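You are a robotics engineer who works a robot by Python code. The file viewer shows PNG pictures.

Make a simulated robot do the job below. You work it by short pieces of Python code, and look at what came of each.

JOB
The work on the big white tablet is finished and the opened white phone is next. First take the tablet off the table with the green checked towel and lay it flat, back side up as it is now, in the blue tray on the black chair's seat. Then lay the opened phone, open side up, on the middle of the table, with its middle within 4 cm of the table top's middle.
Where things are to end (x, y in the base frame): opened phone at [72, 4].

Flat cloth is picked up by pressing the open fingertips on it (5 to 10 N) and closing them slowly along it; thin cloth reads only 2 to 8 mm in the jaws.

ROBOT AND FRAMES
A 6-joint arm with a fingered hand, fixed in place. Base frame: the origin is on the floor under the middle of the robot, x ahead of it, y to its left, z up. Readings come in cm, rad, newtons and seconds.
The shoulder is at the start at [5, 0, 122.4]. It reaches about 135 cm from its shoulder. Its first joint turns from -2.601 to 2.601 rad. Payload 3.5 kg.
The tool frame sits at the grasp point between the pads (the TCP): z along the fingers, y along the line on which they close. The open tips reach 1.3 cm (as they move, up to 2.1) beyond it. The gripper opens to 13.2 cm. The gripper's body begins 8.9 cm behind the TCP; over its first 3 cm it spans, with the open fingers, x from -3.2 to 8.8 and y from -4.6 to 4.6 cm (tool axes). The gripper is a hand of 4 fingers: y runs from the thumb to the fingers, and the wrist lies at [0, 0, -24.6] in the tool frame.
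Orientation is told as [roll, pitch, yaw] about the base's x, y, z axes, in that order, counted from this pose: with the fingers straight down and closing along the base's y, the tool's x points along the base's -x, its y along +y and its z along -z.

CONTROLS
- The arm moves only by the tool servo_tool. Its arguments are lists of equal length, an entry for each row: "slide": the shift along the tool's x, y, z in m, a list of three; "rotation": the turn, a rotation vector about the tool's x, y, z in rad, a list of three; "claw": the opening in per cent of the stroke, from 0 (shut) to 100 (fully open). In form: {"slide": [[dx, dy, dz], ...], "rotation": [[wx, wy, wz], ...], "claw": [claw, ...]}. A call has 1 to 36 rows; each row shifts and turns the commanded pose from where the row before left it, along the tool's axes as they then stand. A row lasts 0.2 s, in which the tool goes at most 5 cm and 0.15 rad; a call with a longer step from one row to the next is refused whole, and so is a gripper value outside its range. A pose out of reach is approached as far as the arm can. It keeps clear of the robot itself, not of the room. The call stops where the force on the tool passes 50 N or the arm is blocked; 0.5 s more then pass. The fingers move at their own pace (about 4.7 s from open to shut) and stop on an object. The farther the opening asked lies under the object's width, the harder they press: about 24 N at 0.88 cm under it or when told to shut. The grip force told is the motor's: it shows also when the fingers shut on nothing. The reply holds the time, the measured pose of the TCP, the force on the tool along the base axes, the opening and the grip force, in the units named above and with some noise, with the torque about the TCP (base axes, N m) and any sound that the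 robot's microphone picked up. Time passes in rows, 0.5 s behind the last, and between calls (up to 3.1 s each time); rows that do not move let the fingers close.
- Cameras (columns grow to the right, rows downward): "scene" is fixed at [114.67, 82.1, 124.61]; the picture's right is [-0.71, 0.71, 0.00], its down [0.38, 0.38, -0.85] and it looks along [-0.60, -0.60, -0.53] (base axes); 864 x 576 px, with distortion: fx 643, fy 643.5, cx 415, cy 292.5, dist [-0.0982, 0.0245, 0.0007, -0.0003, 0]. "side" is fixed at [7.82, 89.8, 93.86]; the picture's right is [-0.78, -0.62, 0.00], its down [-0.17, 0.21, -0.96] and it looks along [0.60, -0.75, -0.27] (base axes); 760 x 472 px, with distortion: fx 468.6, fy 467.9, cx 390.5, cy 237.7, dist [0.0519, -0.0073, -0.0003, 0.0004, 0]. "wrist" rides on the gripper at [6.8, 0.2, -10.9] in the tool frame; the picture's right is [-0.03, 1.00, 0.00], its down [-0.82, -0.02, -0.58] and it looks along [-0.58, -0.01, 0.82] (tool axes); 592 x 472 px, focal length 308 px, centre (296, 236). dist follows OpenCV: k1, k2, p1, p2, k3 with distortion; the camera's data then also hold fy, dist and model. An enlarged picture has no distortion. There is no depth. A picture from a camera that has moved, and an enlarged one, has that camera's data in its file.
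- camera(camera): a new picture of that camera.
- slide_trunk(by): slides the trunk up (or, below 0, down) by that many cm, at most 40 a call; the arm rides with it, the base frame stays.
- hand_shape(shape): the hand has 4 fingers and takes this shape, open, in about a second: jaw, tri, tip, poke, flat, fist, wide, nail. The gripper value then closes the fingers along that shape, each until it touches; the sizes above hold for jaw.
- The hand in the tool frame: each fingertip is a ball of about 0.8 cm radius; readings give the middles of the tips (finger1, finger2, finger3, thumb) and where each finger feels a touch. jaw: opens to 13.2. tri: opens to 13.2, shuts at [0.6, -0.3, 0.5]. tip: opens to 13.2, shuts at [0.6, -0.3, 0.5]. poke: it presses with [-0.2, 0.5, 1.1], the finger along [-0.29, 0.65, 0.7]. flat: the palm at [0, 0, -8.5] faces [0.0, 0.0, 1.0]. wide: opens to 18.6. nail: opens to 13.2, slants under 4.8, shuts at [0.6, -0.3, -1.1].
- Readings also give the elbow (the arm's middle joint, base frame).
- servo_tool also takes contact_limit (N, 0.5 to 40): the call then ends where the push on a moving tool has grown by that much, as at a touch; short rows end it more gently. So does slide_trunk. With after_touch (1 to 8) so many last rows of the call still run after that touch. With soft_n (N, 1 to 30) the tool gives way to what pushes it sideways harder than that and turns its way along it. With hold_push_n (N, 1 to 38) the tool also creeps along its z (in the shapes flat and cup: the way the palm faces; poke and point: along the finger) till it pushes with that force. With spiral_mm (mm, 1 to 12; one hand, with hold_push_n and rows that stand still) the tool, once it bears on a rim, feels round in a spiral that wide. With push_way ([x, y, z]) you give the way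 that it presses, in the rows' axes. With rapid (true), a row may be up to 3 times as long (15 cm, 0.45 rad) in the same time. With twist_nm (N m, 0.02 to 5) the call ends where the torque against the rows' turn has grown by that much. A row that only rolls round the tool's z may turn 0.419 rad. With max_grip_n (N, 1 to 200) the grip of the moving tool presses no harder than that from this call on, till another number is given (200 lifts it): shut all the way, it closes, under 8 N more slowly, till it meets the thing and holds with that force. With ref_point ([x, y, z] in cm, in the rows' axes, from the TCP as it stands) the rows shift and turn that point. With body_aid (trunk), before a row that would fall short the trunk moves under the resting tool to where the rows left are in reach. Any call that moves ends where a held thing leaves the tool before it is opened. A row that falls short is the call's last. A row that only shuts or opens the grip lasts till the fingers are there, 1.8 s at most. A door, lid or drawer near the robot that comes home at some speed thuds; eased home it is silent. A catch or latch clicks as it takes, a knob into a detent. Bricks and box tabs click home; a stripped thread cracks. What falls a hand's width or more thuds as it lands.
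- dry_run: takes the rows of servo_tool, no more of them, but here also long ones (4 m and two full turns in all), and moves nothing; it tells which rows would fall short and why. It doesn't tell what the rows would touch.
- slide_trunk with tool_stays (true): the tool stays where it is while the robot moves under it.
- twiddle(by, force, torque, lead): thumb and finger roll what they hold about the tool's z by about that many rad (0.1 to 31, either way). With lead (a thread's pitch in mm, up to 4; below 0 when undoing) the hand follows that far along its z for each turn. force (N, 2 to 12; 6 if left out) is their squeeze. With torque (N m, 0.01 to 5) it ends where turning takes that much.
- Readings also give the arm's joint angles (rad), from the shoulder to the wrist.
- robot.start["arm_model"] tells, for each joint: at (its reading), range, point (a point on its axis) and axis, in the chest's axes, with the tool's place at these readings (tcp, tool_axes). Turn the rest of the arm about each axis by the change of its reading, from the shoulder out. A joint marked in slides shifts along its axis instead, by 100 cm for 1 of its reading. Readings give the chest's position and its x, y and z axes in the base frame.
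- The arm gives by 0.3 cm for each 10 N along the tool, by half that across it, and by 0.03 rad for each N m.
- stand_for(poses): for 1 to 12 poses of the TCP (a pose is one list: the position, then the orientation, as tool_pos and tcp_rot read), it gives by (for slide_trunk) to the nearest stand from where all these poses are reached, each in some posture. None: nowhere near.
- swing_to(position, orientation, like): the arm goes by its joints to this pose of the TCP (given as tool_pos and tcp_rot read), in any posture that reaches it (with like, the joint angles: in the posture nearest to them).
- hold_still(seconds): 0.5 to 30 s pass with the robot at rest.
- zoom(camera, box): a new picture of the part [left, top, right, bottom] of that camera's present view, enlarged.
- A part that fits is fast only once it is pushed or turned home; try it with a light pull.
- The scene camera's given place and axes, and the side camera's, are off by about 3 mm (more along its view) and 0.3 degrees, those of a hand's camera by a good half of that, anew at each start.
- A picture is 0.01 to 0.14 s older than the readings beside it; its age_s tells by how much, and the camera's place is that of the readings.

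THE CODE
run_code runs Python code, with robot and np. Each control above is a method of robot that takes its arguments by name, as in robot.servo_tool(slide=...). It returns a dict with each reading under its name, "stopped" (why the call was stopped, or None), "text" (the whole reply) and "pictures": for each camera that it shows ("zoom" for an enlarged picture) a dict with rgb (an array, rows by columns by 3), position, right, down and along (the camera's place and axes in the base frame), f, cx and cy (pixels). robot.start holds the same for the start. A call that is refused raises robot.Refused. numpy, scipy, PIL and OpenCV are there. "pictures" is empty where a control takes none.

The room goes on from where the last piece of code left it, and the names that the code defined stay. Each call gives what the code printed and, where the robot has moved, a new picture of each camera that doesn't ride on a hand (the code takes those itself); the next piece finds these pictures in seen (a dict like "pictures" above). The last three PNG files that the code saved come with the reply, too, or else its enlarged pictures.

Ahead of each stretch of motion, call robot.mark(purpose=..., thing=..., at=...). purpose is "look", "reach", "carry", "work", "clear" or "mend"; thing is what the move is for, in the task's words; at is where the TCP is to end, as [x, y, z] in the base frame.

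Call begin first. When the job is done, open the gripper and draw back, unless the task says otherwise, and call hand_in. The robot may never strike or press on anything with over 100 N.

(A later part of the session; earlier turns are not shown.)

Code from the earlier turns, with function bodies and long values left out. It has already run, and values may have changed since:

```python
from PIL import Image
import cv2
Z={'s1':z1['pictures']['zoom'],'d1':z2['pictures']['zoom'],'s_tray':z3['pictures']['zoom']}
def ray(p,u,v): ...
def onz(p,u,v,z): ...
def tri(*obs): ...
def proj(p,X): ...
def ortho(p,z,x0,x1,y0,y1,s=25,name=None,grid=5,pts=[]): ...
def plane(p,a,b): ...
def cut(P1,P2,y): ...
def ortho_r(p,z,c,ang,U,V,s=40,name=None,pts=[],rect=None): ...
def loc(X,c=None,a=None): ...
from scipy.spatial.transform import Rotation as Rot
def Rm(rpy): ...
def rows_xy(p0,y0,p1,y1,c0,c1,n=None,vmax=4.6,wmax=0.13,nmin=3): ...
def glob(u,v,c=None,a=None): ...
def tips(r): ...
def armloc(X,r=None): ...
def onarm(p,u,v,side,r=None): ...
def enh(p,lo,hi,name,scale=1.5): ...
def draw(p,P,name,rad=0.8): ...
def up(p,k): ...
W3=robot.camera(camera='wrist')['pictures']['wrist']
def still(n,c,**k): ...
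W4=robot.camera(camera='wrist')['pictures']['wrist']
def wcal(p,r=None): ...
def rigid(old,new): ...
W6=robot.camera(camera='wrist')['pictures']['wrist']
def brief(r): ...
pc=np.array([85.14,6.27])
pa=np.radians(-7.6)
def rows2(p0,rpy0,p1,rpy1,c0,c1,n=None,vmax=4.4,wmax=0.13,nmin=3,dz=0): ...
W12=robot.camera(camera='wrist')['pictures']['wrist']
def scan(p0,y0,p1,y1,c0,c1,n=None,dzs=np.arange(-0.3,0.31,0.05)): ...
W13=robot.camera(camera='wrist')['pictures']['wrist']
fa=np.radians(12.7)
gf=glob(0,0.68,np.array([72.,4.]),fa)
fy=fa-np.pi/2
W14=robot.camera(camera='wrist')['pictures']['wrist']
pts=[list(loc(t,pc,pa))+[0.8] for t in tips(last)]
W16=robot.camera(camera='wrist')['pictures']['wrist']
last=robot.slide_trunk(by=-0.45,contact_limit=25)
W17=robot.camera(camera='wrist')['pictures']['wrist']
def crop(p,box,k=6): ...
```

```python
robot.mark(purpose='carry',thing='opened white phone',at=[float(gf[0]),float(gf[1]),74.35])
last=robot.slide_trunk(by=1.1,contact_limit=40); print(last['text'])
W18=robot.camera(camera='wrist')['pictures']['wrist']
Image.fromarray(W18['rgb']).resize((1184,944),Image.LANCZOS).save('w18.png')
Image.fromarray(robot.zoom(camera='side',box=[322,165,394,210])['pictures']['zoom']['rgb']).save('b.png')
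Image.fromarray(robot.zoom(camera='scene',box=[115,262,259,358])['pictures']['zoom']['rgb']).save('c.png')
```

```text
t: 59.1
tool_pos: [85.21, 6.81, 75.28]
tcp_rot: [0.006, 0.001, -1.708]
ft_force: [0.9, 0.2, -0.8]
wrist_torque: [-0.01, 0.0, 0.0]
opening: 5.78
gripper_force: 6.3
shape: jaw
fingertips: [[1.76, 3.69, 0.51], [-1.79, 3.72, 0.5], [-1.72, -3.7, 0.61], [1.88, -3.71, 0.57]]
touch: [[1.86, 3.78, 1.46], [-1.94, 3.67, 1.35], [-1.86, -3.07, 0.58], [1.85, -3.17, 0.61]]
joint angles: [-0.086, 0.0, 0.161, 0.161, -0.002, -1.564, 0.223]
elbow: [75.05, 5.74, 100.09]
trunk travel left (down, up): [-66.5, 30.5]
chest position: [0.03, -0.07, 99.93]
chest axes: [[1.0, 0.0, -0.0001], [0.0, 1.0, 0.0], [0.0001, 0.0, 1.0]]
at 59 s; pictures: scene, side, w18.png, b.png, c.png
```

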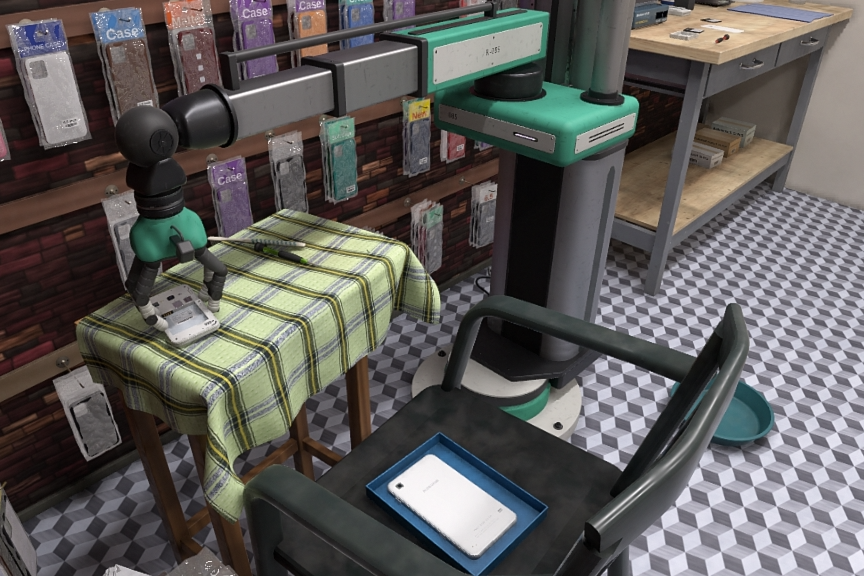

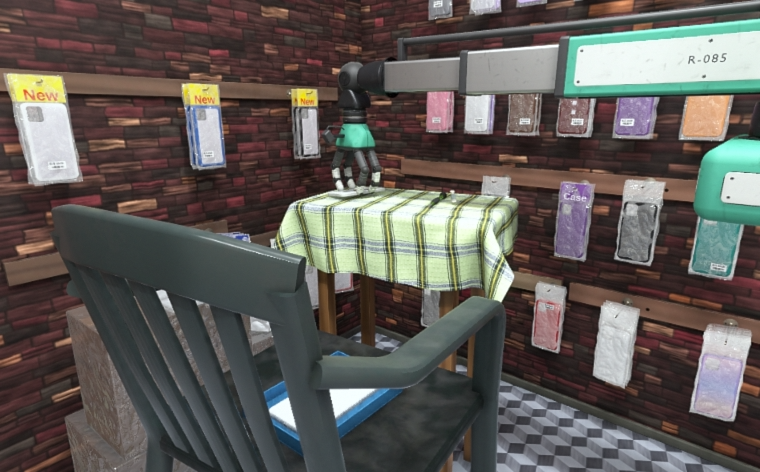

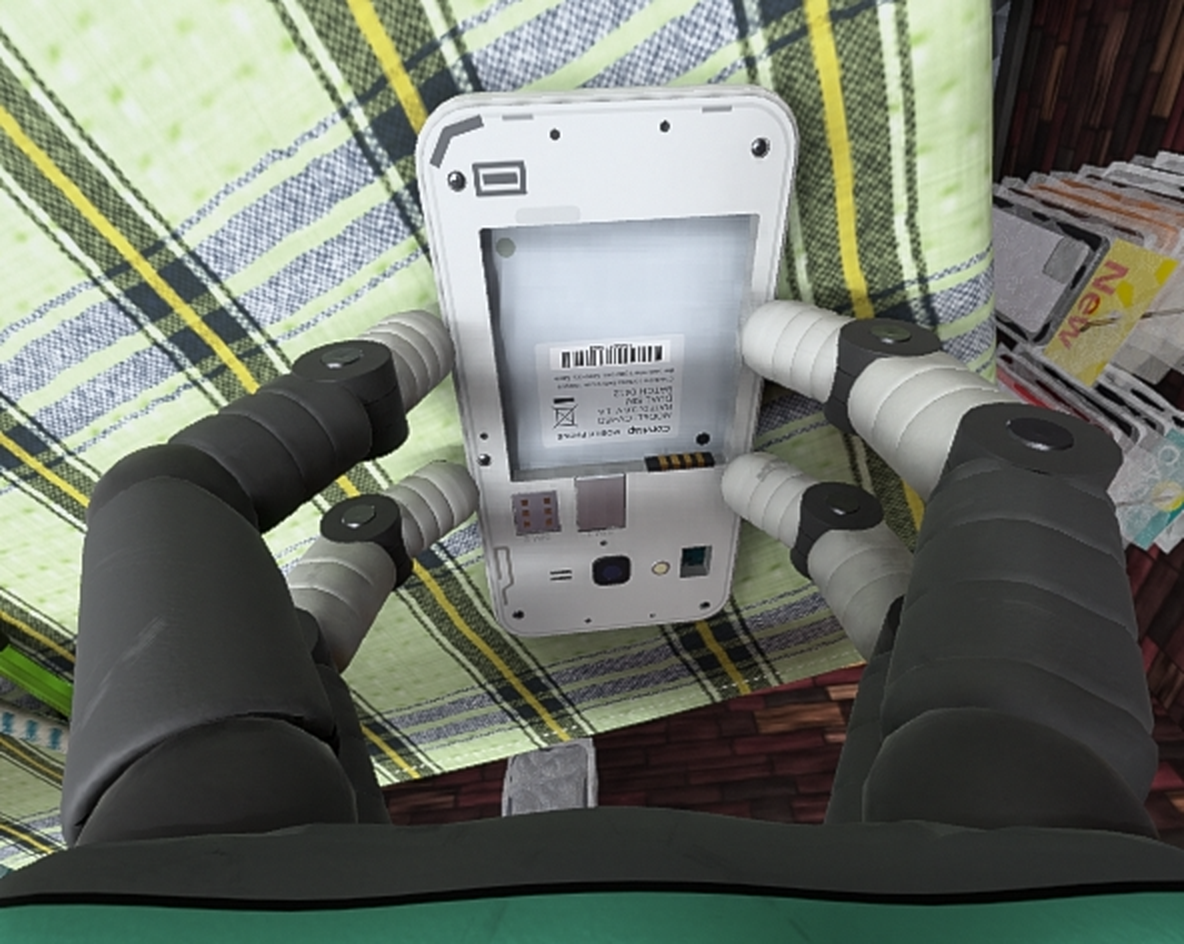

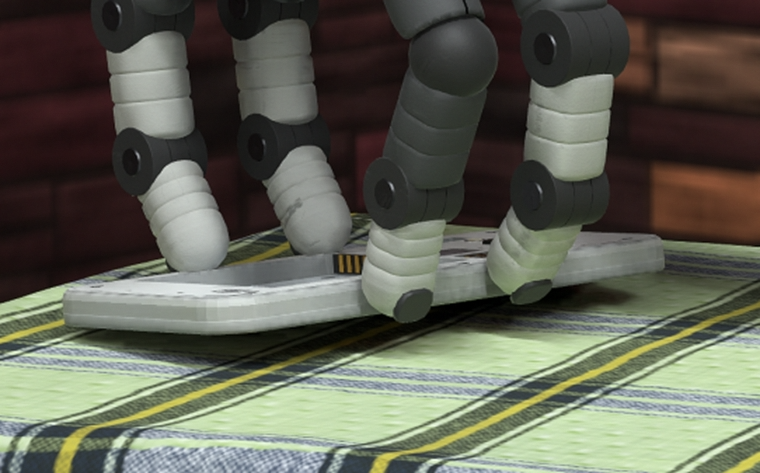

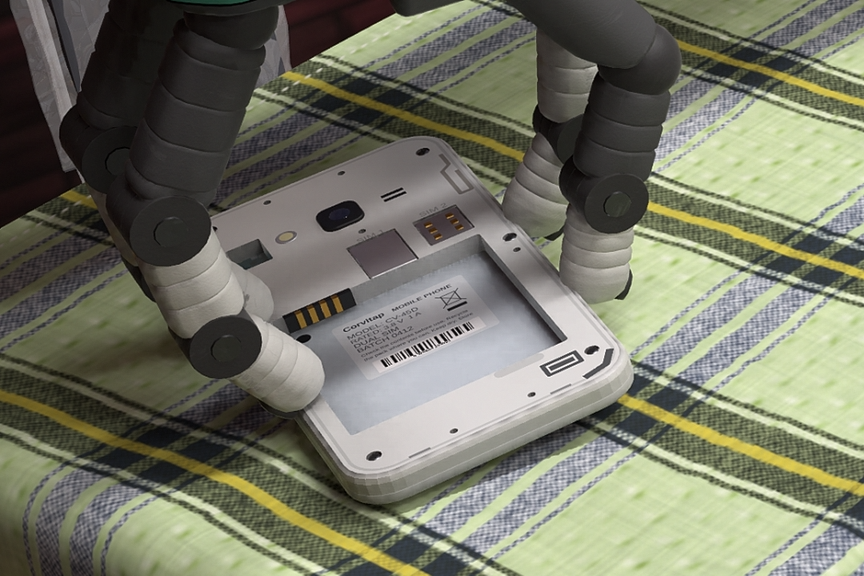

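```python
def blob(p,u,v,r=4):
    g=cv2.cvtColor(p['rgb'],cv2.COLOR_RGB2GRAY).astype(float); u0,v0=int(round(u)),int(round(v))
    a=g[v0-r:v0+r+1,u0-r:u0+r+1]; w=np.clip(np.percentile(a,80)-25-a,0,None); Y,X=np.mgrid[-r:r+1,-r:r+1]
    return u0+(w*X).sum()/w.sum(), v0+(w*Y).sum()/w.sum()
f16=[(437,180),(535,136),(647,129),(748,152),(468,437),(469,460),(695,451),(591,551),(505,617),(576,628),(642,628),(696,622)]
f18=[(457,180),(555,134),(665,127),(759,147),(484,436),(485,459),(703,439),(604,543),(518,614),(588,620),(652,615),(705,605)]
def feats(p,f): return np.array([blob(p,u/2-.25,v/2-.25,4) for u,v in f])
F16=feats(W16,f16);F18=feats(W18,f18)
P3=np.array([onz(wcal(W16),u,v,73.94) for u,v in F16])
from scipy.optimize import least_squares
def fitpose(p,F):
    c=np.array([85.05,6.15,73.94])
    def T(x,P): return Rot.from_rotvec(x[:3]).apply(P-c)+c+x[3:]
    r=least_squares(lambda x:(proj(wcal(p),T(x,P3))-F).ravel(),np.zeros(6))
    cs=np.array([[*glob(u,v,c[:2],pa),73.02] for u in(-3.3,3.3) for v in(-6,6)])
    return r.x.round(3),np.abs(r.fun).max().round(2),T(r.x,cs).round(2)
print(W16['position'],W18['position']); print(fitpose(W18,F18))
Wn=robot.camera(camera='wrist')['pictures']['wrist']; print((feats(Wn,f18)-F18).round(2).T)
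Zs=robot.zoom(camera='scene',box=[115,262,259,358])['pictures']['zoom']; Zd=robot.zoom(camera='side',box=[322,165,394,210])['pictures']['zoom']
print(tri((Zs,395,460),(wcal(W16),*F16[3])),tri((Zs,374,456),(wcal(W18),*F18[3])))
print(tri((Zs,618,373),(wcal(W16),*F16[0])),tri((Zs,592,349),(wcal(W18),*F18[0])))
```

```text
[86.08 13.41 85.49] [86.36 13.45 86.3 ]
(array([ 0.019,  0.094,  0.   ,  0.647, -0.   ,  0.457]), np.float64(1.09), array([[81.56,  0.65, 73.76],
       [83.15, 12.55, 73.84],
       [88.07, -0.21, 73.13],
       [89.66, 11.68, 73.2 ]]))
[[-0.01  0.    0.   -0.   -0.01 -0.01  0.01 -0.   -0.01  0.    0.01 -0.02]
 [-0.    0.   -0.   -0.   -0.03 -0.01  0.    0.    0.   -0.01  0.    0.01]]
(array([88.47, 11.3 , 73.84]), [0.19, 0.19]) (array([89.01, 11.38, 74.28]), [0.12, 0.12])
(array([83.11, 11.83, 73.97]), [0.13, 0.13]) (array([83.74, 11.87, 74.94]), [0.04, 0.04])
at 59 s; pictures: 179_zoom.png, 180_zoom.png
```

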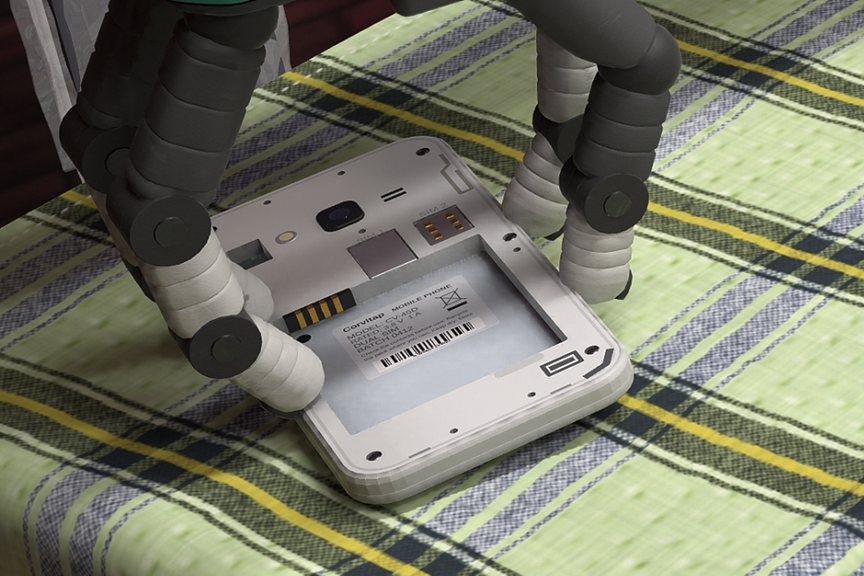

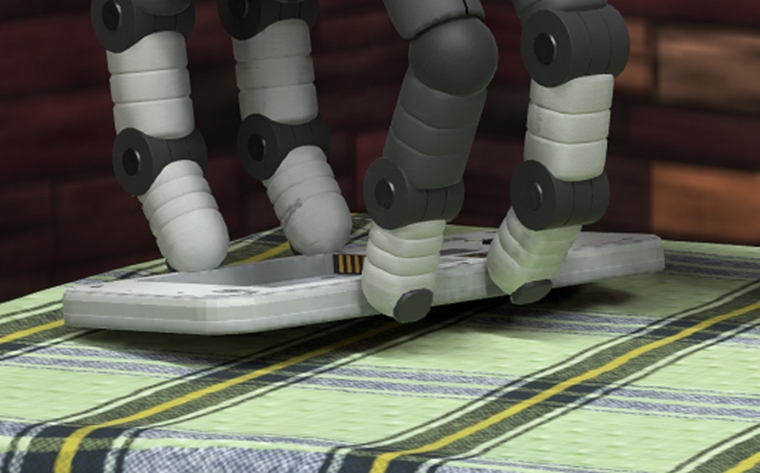

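```python
gf=glob(-0.35,0.62,np.array([72.,4.]),fa)
robot.mark(purpose='carry',thing='opened white phone',at=[float(gf[0]),float(gf[1]),74.7])
last=robot.slide_trunk(by=0.8,contact_limit=30); brief(last); print(last.get('touch'))
W19=robot.camera(camera='wrist')['pictures']['wrist']
sh=np.abs(feats(W19,f18)-F18); print('shift px',sh.max().round(2),sh.mean().round(2))
if not last['stopped'] and sh.mean()<0.5 and last['gripper_force']>4:
    mk=lambda dz: rows2([85.17,6.82],[0.006,0.001,-1.708],gf,[0.098,0.001,fy],42,42,n=11,dz=float(dz))
    ok=[round(float(dz),2) for dz in np.arange(-0.4,0.61,0.05) if robot.dry_run(**mk(dz))['text'].startswith('every row')]; print(ok)
    if len(ok)>=3:
        last=robot.servo_tool(**mk(np.median(ok))); print(last['text'])
W20=robot.camera(camera='wrist')['pictures']['wrist']
print('shift px',np.abs(feats(W20,f18)-F18).mean().round(2))
Image.fromarray(W20['rgb']).resize((1184,944),Image.LANCZOS).save('w20.png')
Image.fromarray(robot.zoom(camera='side',box=[325,150,465,237])['pictures']['zoom']['rgb']).save('b.png')
Image.fromarray(robot.zoom(camera='scene',box=[120,200,360,360])['pictures']['zoom']['rgb']).save('c.png')
```

```text
{'t': 60.3, 'tool_pos': [85.09, 6.8, 76.11], 'tcp_rot': [0.006, 0.001, -1.708], 'ft_force': [0.3, 0.3, -0.5], 'opening': 5.79, 'gripper_force': 6.3, 'stopped': None}
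[[1.82, 3.7, 1.39], [-1.71, 3.74, 1.45], [-1.79, -3.15, 0.58], [1.95, -3.09, 0.55]]
shift px 0.35 0.17
[-0.15, -0.1, -0.05, -0.0, 0.05, 0.1, 0.15, 0.2, 0.25, 0.3, 0.35]
t: 62.9
tool_pos: [71.32, 4.49, 76.3]
tcp_rot: [0.093, -0.005, -1.347]
ft_force: [0.4, 0.3, -0.4]
wrist_torque: [0.0, 0.0, 0.0]
opening: 5.79
gripper_force: 5.9
shape: jaw
fingertips: [[1.76, 3.69, 0.51], [-1.79, 3.72, 0.5], [-1.72, -3.7, 0.61], [1.88, -3.71, 0.57]]
touch: [[1.89, 3.77, 1.41], [-1.77, 3.7, 1.37], [-1.73, -3.09, 0.54], [1.92, -3.18, 0.53]]
joint angles: [-0.063, 0.0, 0.08, 0.08, 0.01, -1.478, -0.161]
elbow: [59.32, 3.4, 100.88]
joints allow a turn about the tool's z of: [3.142, -2.793]
trunk travel left (down, up): [-67.3, 29.7]
chest position: [-0.01, 0.03, 100.8]
chest axes: [[1.0, 0.0, 0.0], [0.0, 1.0, 0.0], [0.0, 0.0, 1.0]]
shift px 0.22
at 63 s; pictures: scene, side, w20.png, b.png, c.png
```

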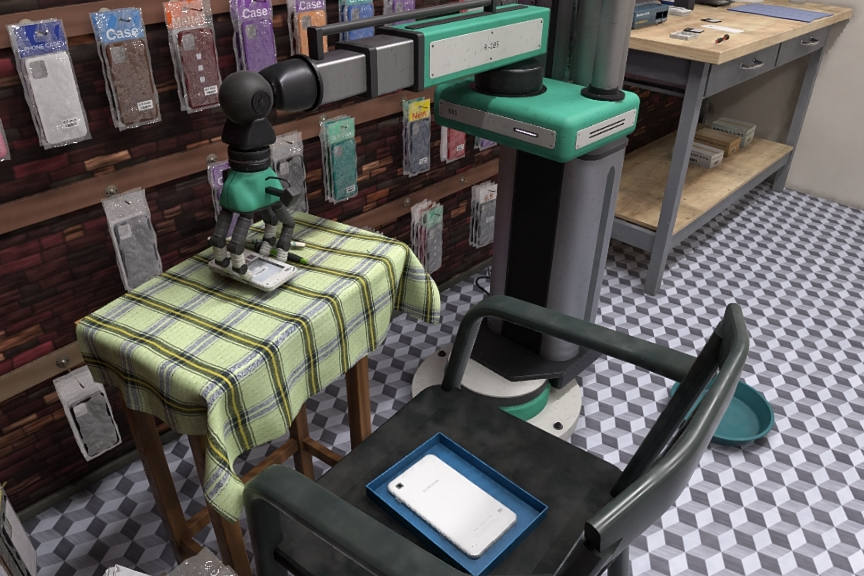

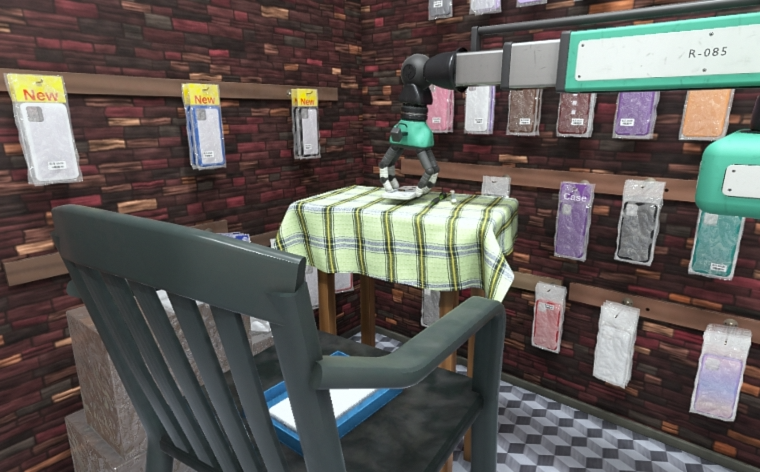

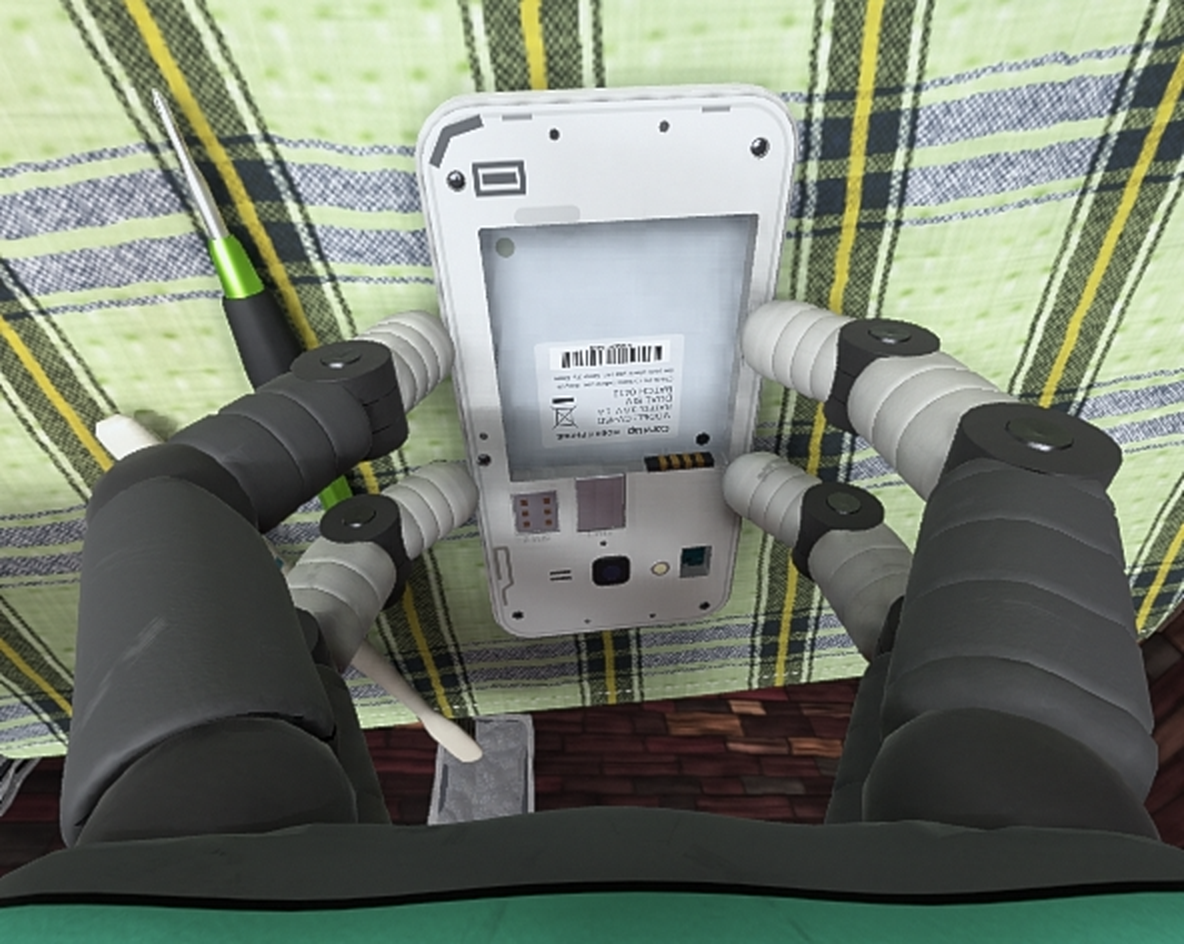

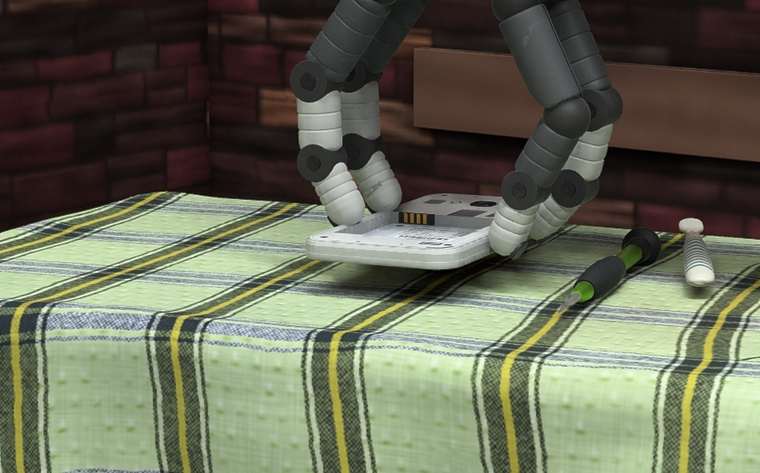

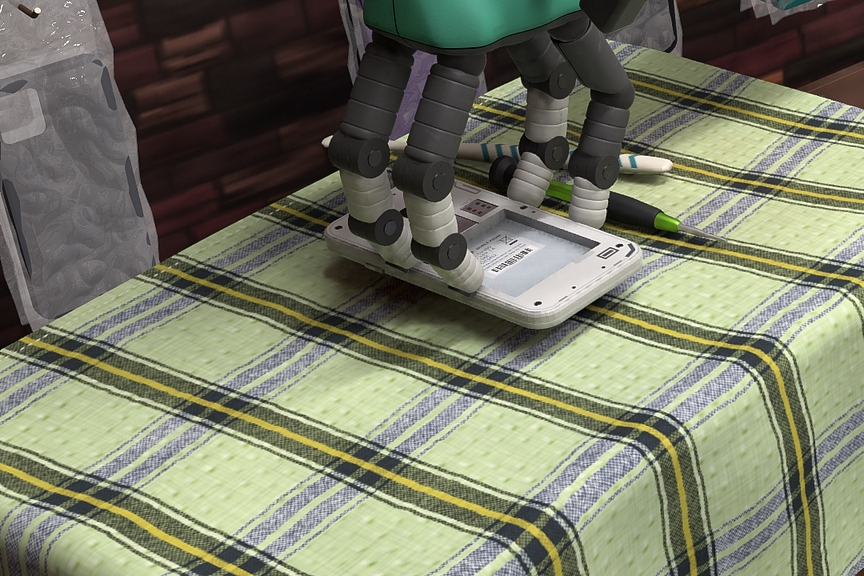

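```python
robot.mark(purpose='carry',thing='opened white phone',at=[71.4,4.5,74.7])
last=robot.slide_trunk(by=-1.8,contact_limit=2); print(last['text'])
if last['tool_pos'][2]<74.95:
    robot.mark(purpose='clear',thing='opened white phone',at=[71.4,4.5,92.7])
    last=still(5,[45,48,51,54,56]); claw_now=56; print(last['text'])
    W21=robot.camera(camera='wrist')['pictures']['wrist']
    if last['gripper_force']<1:
        last=robot.slide_trunk(by=18); print(last['text'])
W22=robot.camera(camera='wrist')['pictures']['wrist']
Image.fromarray(W22['rgb']).resize((1184,944),Image.LANCZOS).save('w22.png')
Z['s_end']=robot.zoom(camera='scene',box=[60,190,450,450])['pictures']['zoom']
ortho(Z['s_end'],73.94,42,102,-20,28,s=18,name='a.png',pts=[(72,4,4),(72,4,.1)])
Image.fromarray(robot.zoom(camera='scene',box=[120,200,360,360])['pictures']['zoom']['rgb']).save('c.png')
```

```text
t: 64.7
tool_pos: [71.25, 4.46, 74.78]
tcp_rot: [0.093, -0.006, -1.348]
ft_force: [-0.2, -0.4, 6.4]
wrist_torque: [-0.05, 0.14, 0.01]
opening: 5.74
gripper_force: 6.9
shape: jaw
fingertips: [[1.87, 3.81, 0.49], [-1.7, 3.8, 0.42], [-1.73, -3.61, 0.55], [1.81, -3.6, 0.41]]
touch: [[1.84, 3.82, 1.48], [-1.83, 3.81, 1.35], [-1.78, -3.0, 0.49], [1.81, -3.01, 0.55]]
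joint angles: [-0.063, 0.0, 0.082, 0.082, 0.01, -1.48, -0.161]
elbow: [59.29, 3.41, 99.45]
trunk travel left (down, up): [-65.8, 31.2]
chest position: [-0.01, -0.1, 99.28]
chest axes: [[1.0, 0.0, 0.0004], [0.0, 1.0, 0.0], [-0.0004, 0.0, 1.0]]
stopped: the force on the tool changed by as much as was asked; the commanded pose is now the measured one
t: 67.2
tool_pos: [71.54, 4.44, 74.7]
tcp_rot: [0.082, -0.007, -1.348]
ft_force: [7.3, 1.6, 20.2]
mean force: [3.36, 1.07, 10.53]
wrist_torque: [-0.14, 0.77, 0.01]
opening: 7.61
gripper_force: 0.1
shape: jaw
fingertips: [[1.79, 4.5, 0.44], [-1.77, 4.44, 0.5], [-1.77, -4.58, 0.53], [1.98, -4.61, 0.58]]
joint angles: [-0.065, 0.0, 0.084, 0.084, 0.007, -1.492, -0.159]
elbow: [59.7, 3.27, 99.1]
joints allow a turn about the tool's z of: [3.142, -2.793]
trunk travel left (down, up): [-65.8, 31.2]
chest position: [-0.05, -0.1, 99.3]
chest axes: [[1.0, 0.0, 0.0008], [0.0, 1.0, 0.0], [-0.0008, 0.0, 1.0]]
t: 68.5
tool_pos: [71.38, 4.37, 76.43]
tcp_rot: [0.089, -0.005, -1.348]
ft_force: [-0.6, 0.4, -0.1]
wrist_torque: [-0.01, 0.0, 0.03]
opening: 7.24
gripper_force: 0.0
shape: jaw
fingertips: [[1.79, 4.5, 0.44], [-1.79, 4.35, 0.49], [-1.81, -4.43, 0.48], [1.85, -4.45, 0.5]]
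joint angles: [-0.063, 0.0, 0.082, 0.082, 0.009, -1.482, -0.159]
elbow: [59.27, 3.36, 100.65]
trunk travel left (down, up): [-67.5, 29.5]
chest position: [0.02, -0.02, 100.99]
chest axes: [[1.0, 0.0, 0.0003], [0.0, 1.0, 0.0001], [-0.0003, -0.0001, 1.0]]
stopped: the held thing left the tool; the commanded pose is now the measured one
at 68 s; pictures: scene, side, w22.png, a.png, c.png
```

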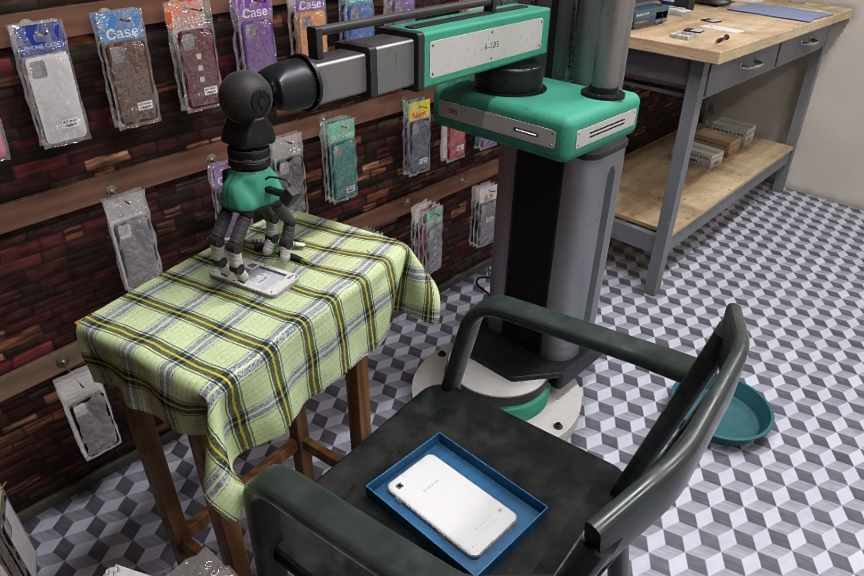

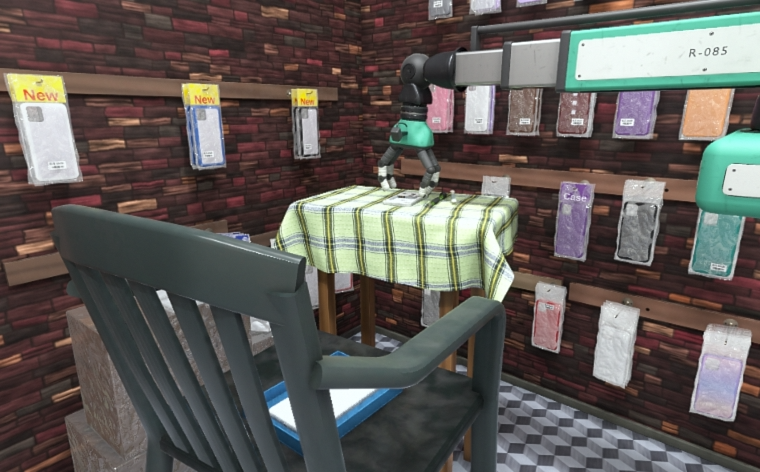

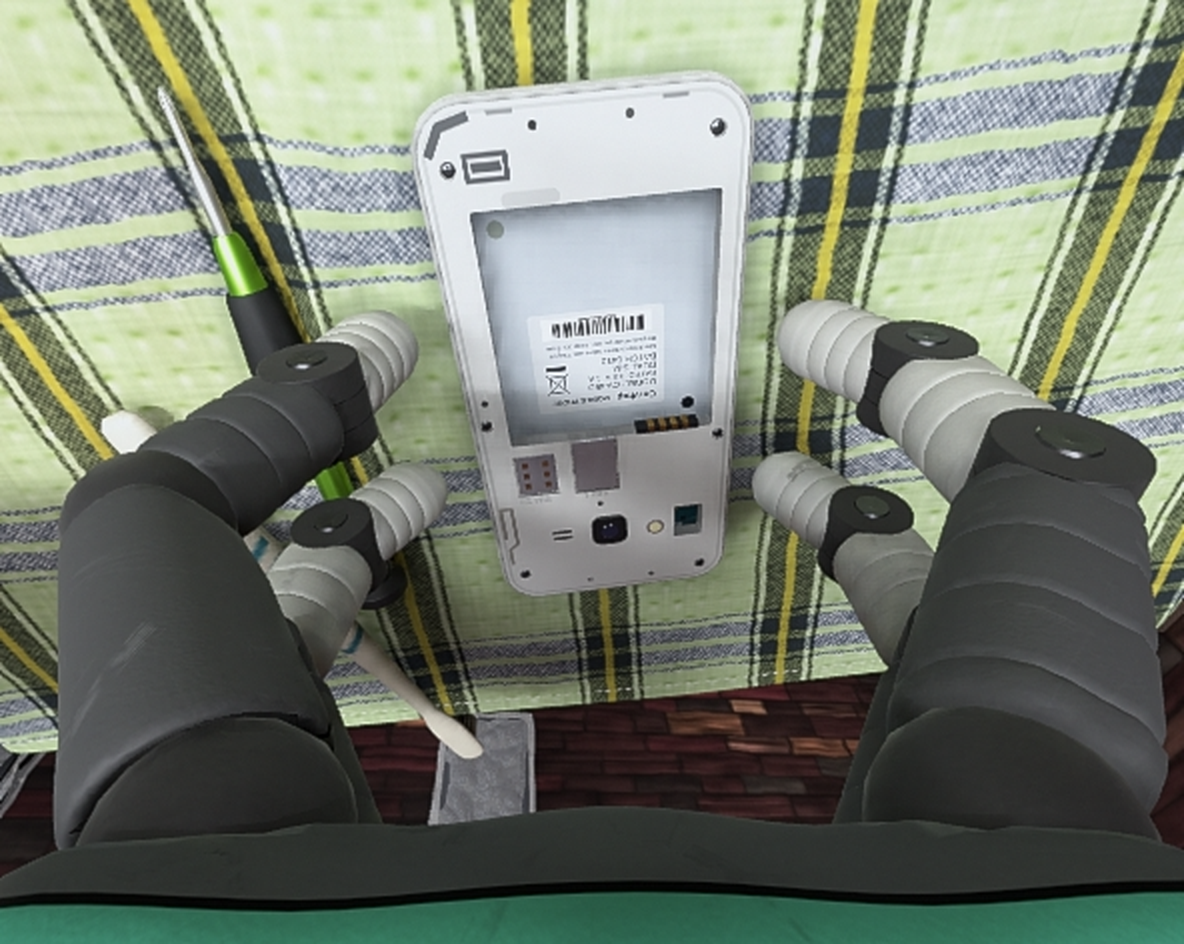

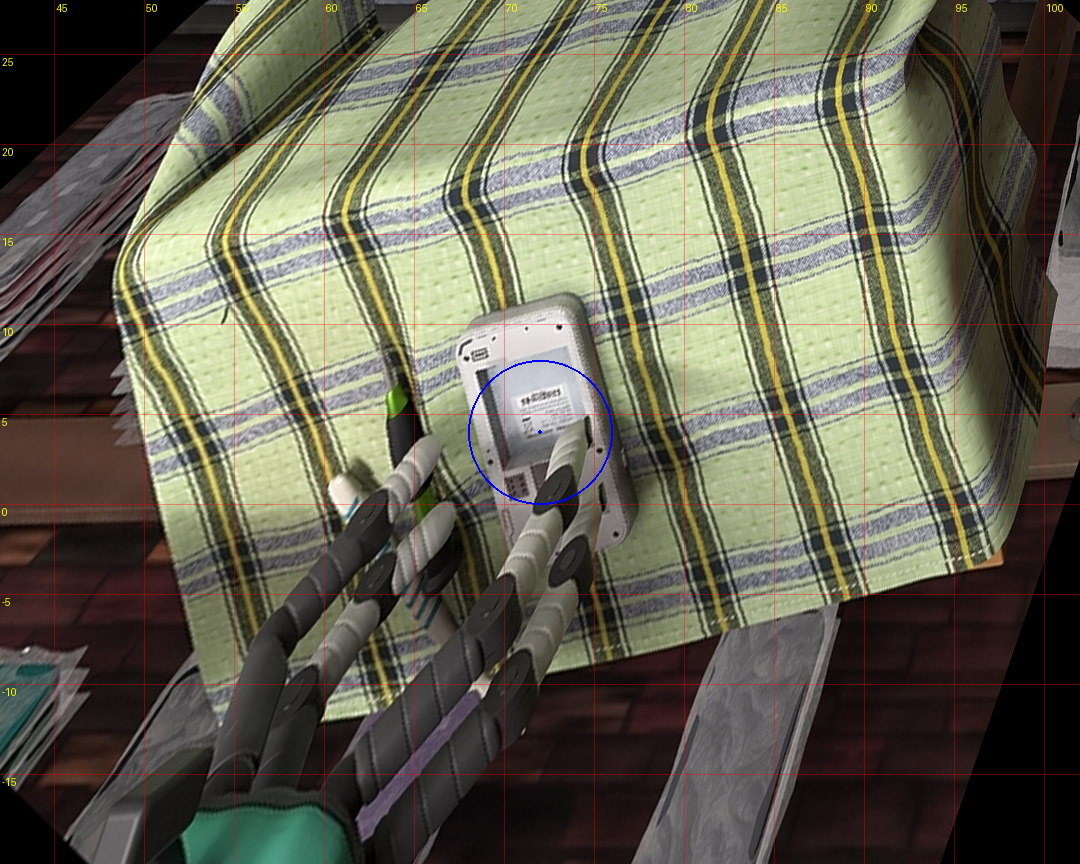

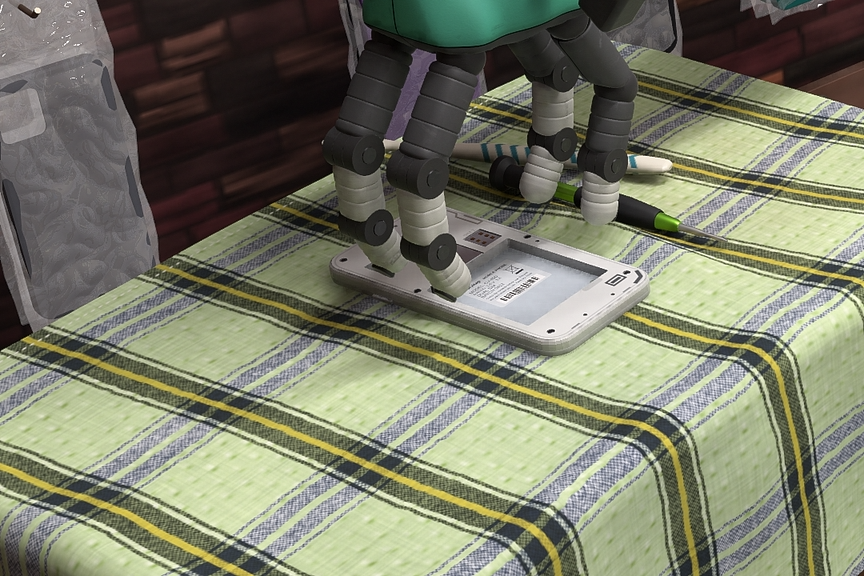

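```python
robot.mark(purpose='clear',thing='opened white phone',at=[62.0,4.0,92.3])
last=robot.slide_trunk(by=16); brief(last)
mk=lambda dz: rows2(last['tool_pos'],last['tcp_rot'],[62,4],[0,0,last['tcp_rot'][2]],56,100,n=9,dz=float(dz))
ok=[round(float(dz),2) for dz in np.arange(-0.6,0.61,0.05) if robot.dry_run(**mk(dz))['text'].startswith('every row')]; print(ok)
if ok and not last['stopped']:
    last=robot.servo_tool(**mk(np.median(ok))); print(last['text'])
Z['s_end']=robot.zoom(camera='scene',box=[60,190,450,450])['pictures']['zoom']
A=ortho(Z['s_table'],73.94,46,100,-18,24,s=12); B=ortho(Z['s_end'],73.94,46,100,-18,24,s=12,pts=[(72,4,4),(72,4,.1)])
Image.fromarray(np.hstack([np.array(A),np.array(B)])).save('a.png')
Image.fromarray(robot.zoom(camera='side',box=[325,160,475,253])['pictures']['zoom']['rgb']).save('b.png')
Image.fromarray(robot.zoom(camera='scene',box=[340,410,580,576])['pictures']['zoom']['rgb']).save('c.png')
```

```text
{'t': 70.6, 'tool_pos': [71.42, 4.38, 92.49], 'tcp_rot': [0.089, -0.005, -1.348], 'ft_force': [-0.1, 0.6, 0.5], 'opening': 7.29, 'gripper_force': 0.0, 'stopped': None}
[-0.4, -0.35, -0.3, -0.25, -0.2, -0.15, -0.1, -0.05, 0.0, 0.05]
t: 73.0
tool_pos: [61.96, 4.12, 92.27]
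tcp_rot: [0.005, 0.002, -1.35]
ft_force: [0.2, -0.1, 0.0]
wrist_torque: [-0.04, 0.02, 0.0]
opening: 13.2
gripper_force: 0.2
shape: jaw
fingertips: [[1.73, 7.47, 0.53], [-1.82, 7.38, 0.62], [-1.76, -7.38, 0.46], [1.94, -7.4, 0.53]]
joint angles: [-0.07, 0.0, 0.045, 0.045, 0.003, -1.567, -0.152]
elbow: [52.34, 3.08, 117.06]
joints allow a turn about the tool's z of: [3.142, -2.793]
trunk travel left (down, up): [-83.5, 13.5]
chest position: [-0.07, 0.1, 116.98]
chest axes: [[1.0, 0.0, 0.0], [0.0, 1.0, 0.0], [0.0, 0.0, 1.0]]
at 73 s; pictures: scene, side, a.png, b.png, c.png
```

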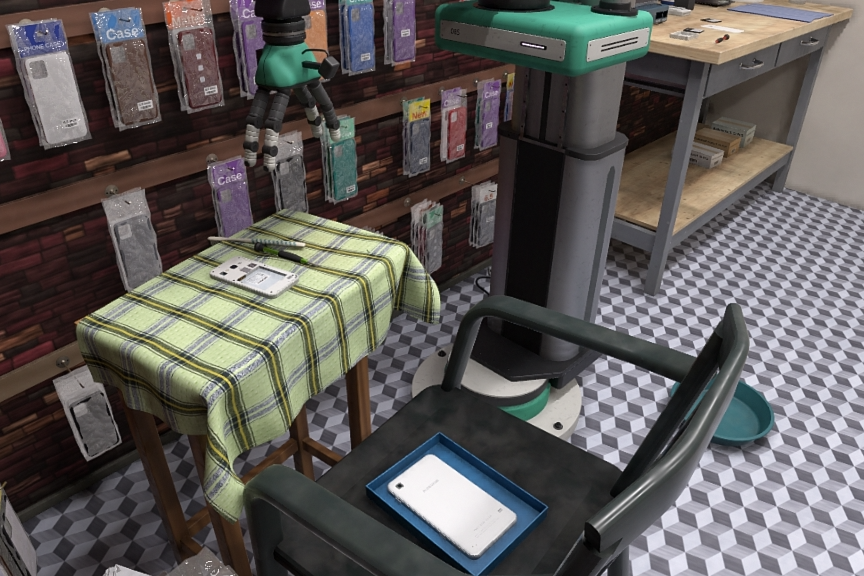

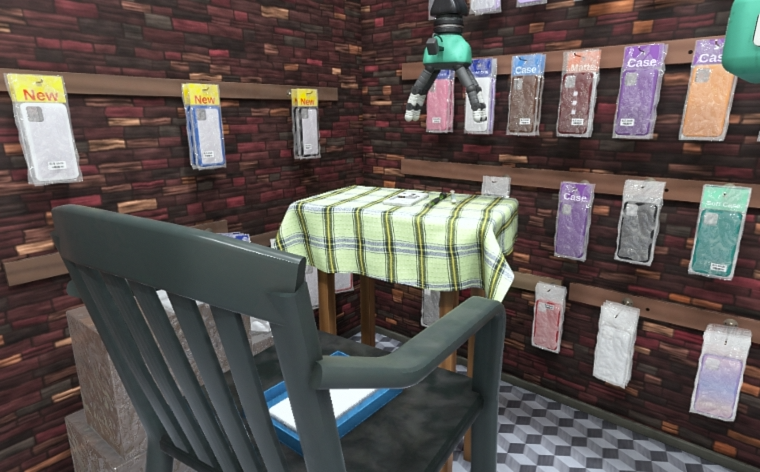

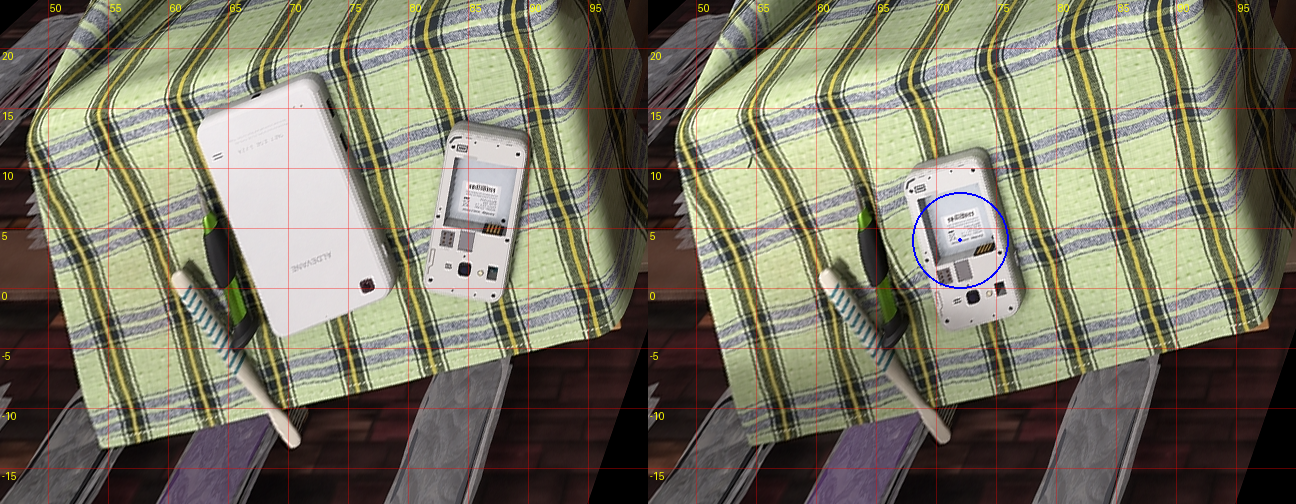

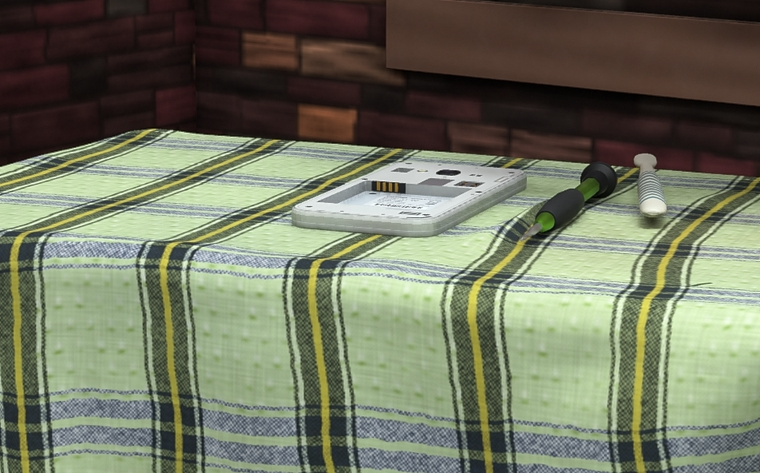

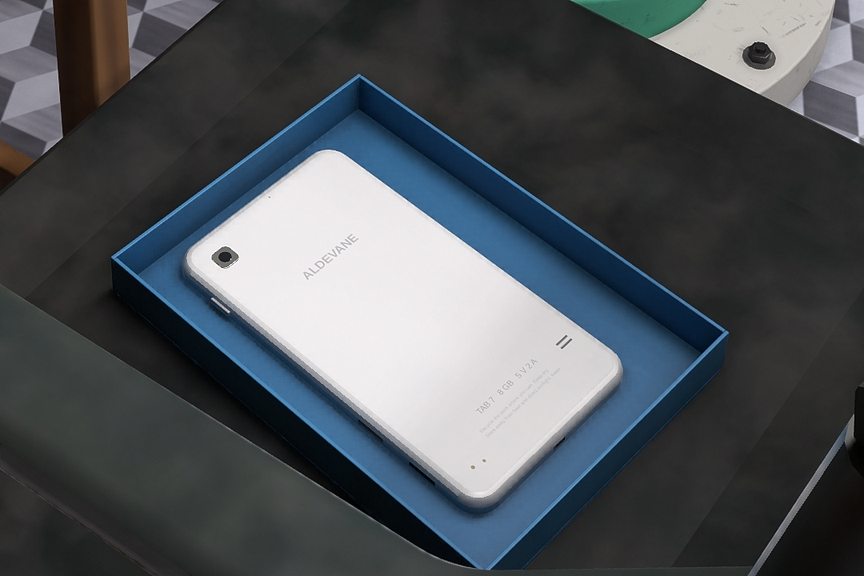

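Request:
hand_in()

```text
Handed in.
```

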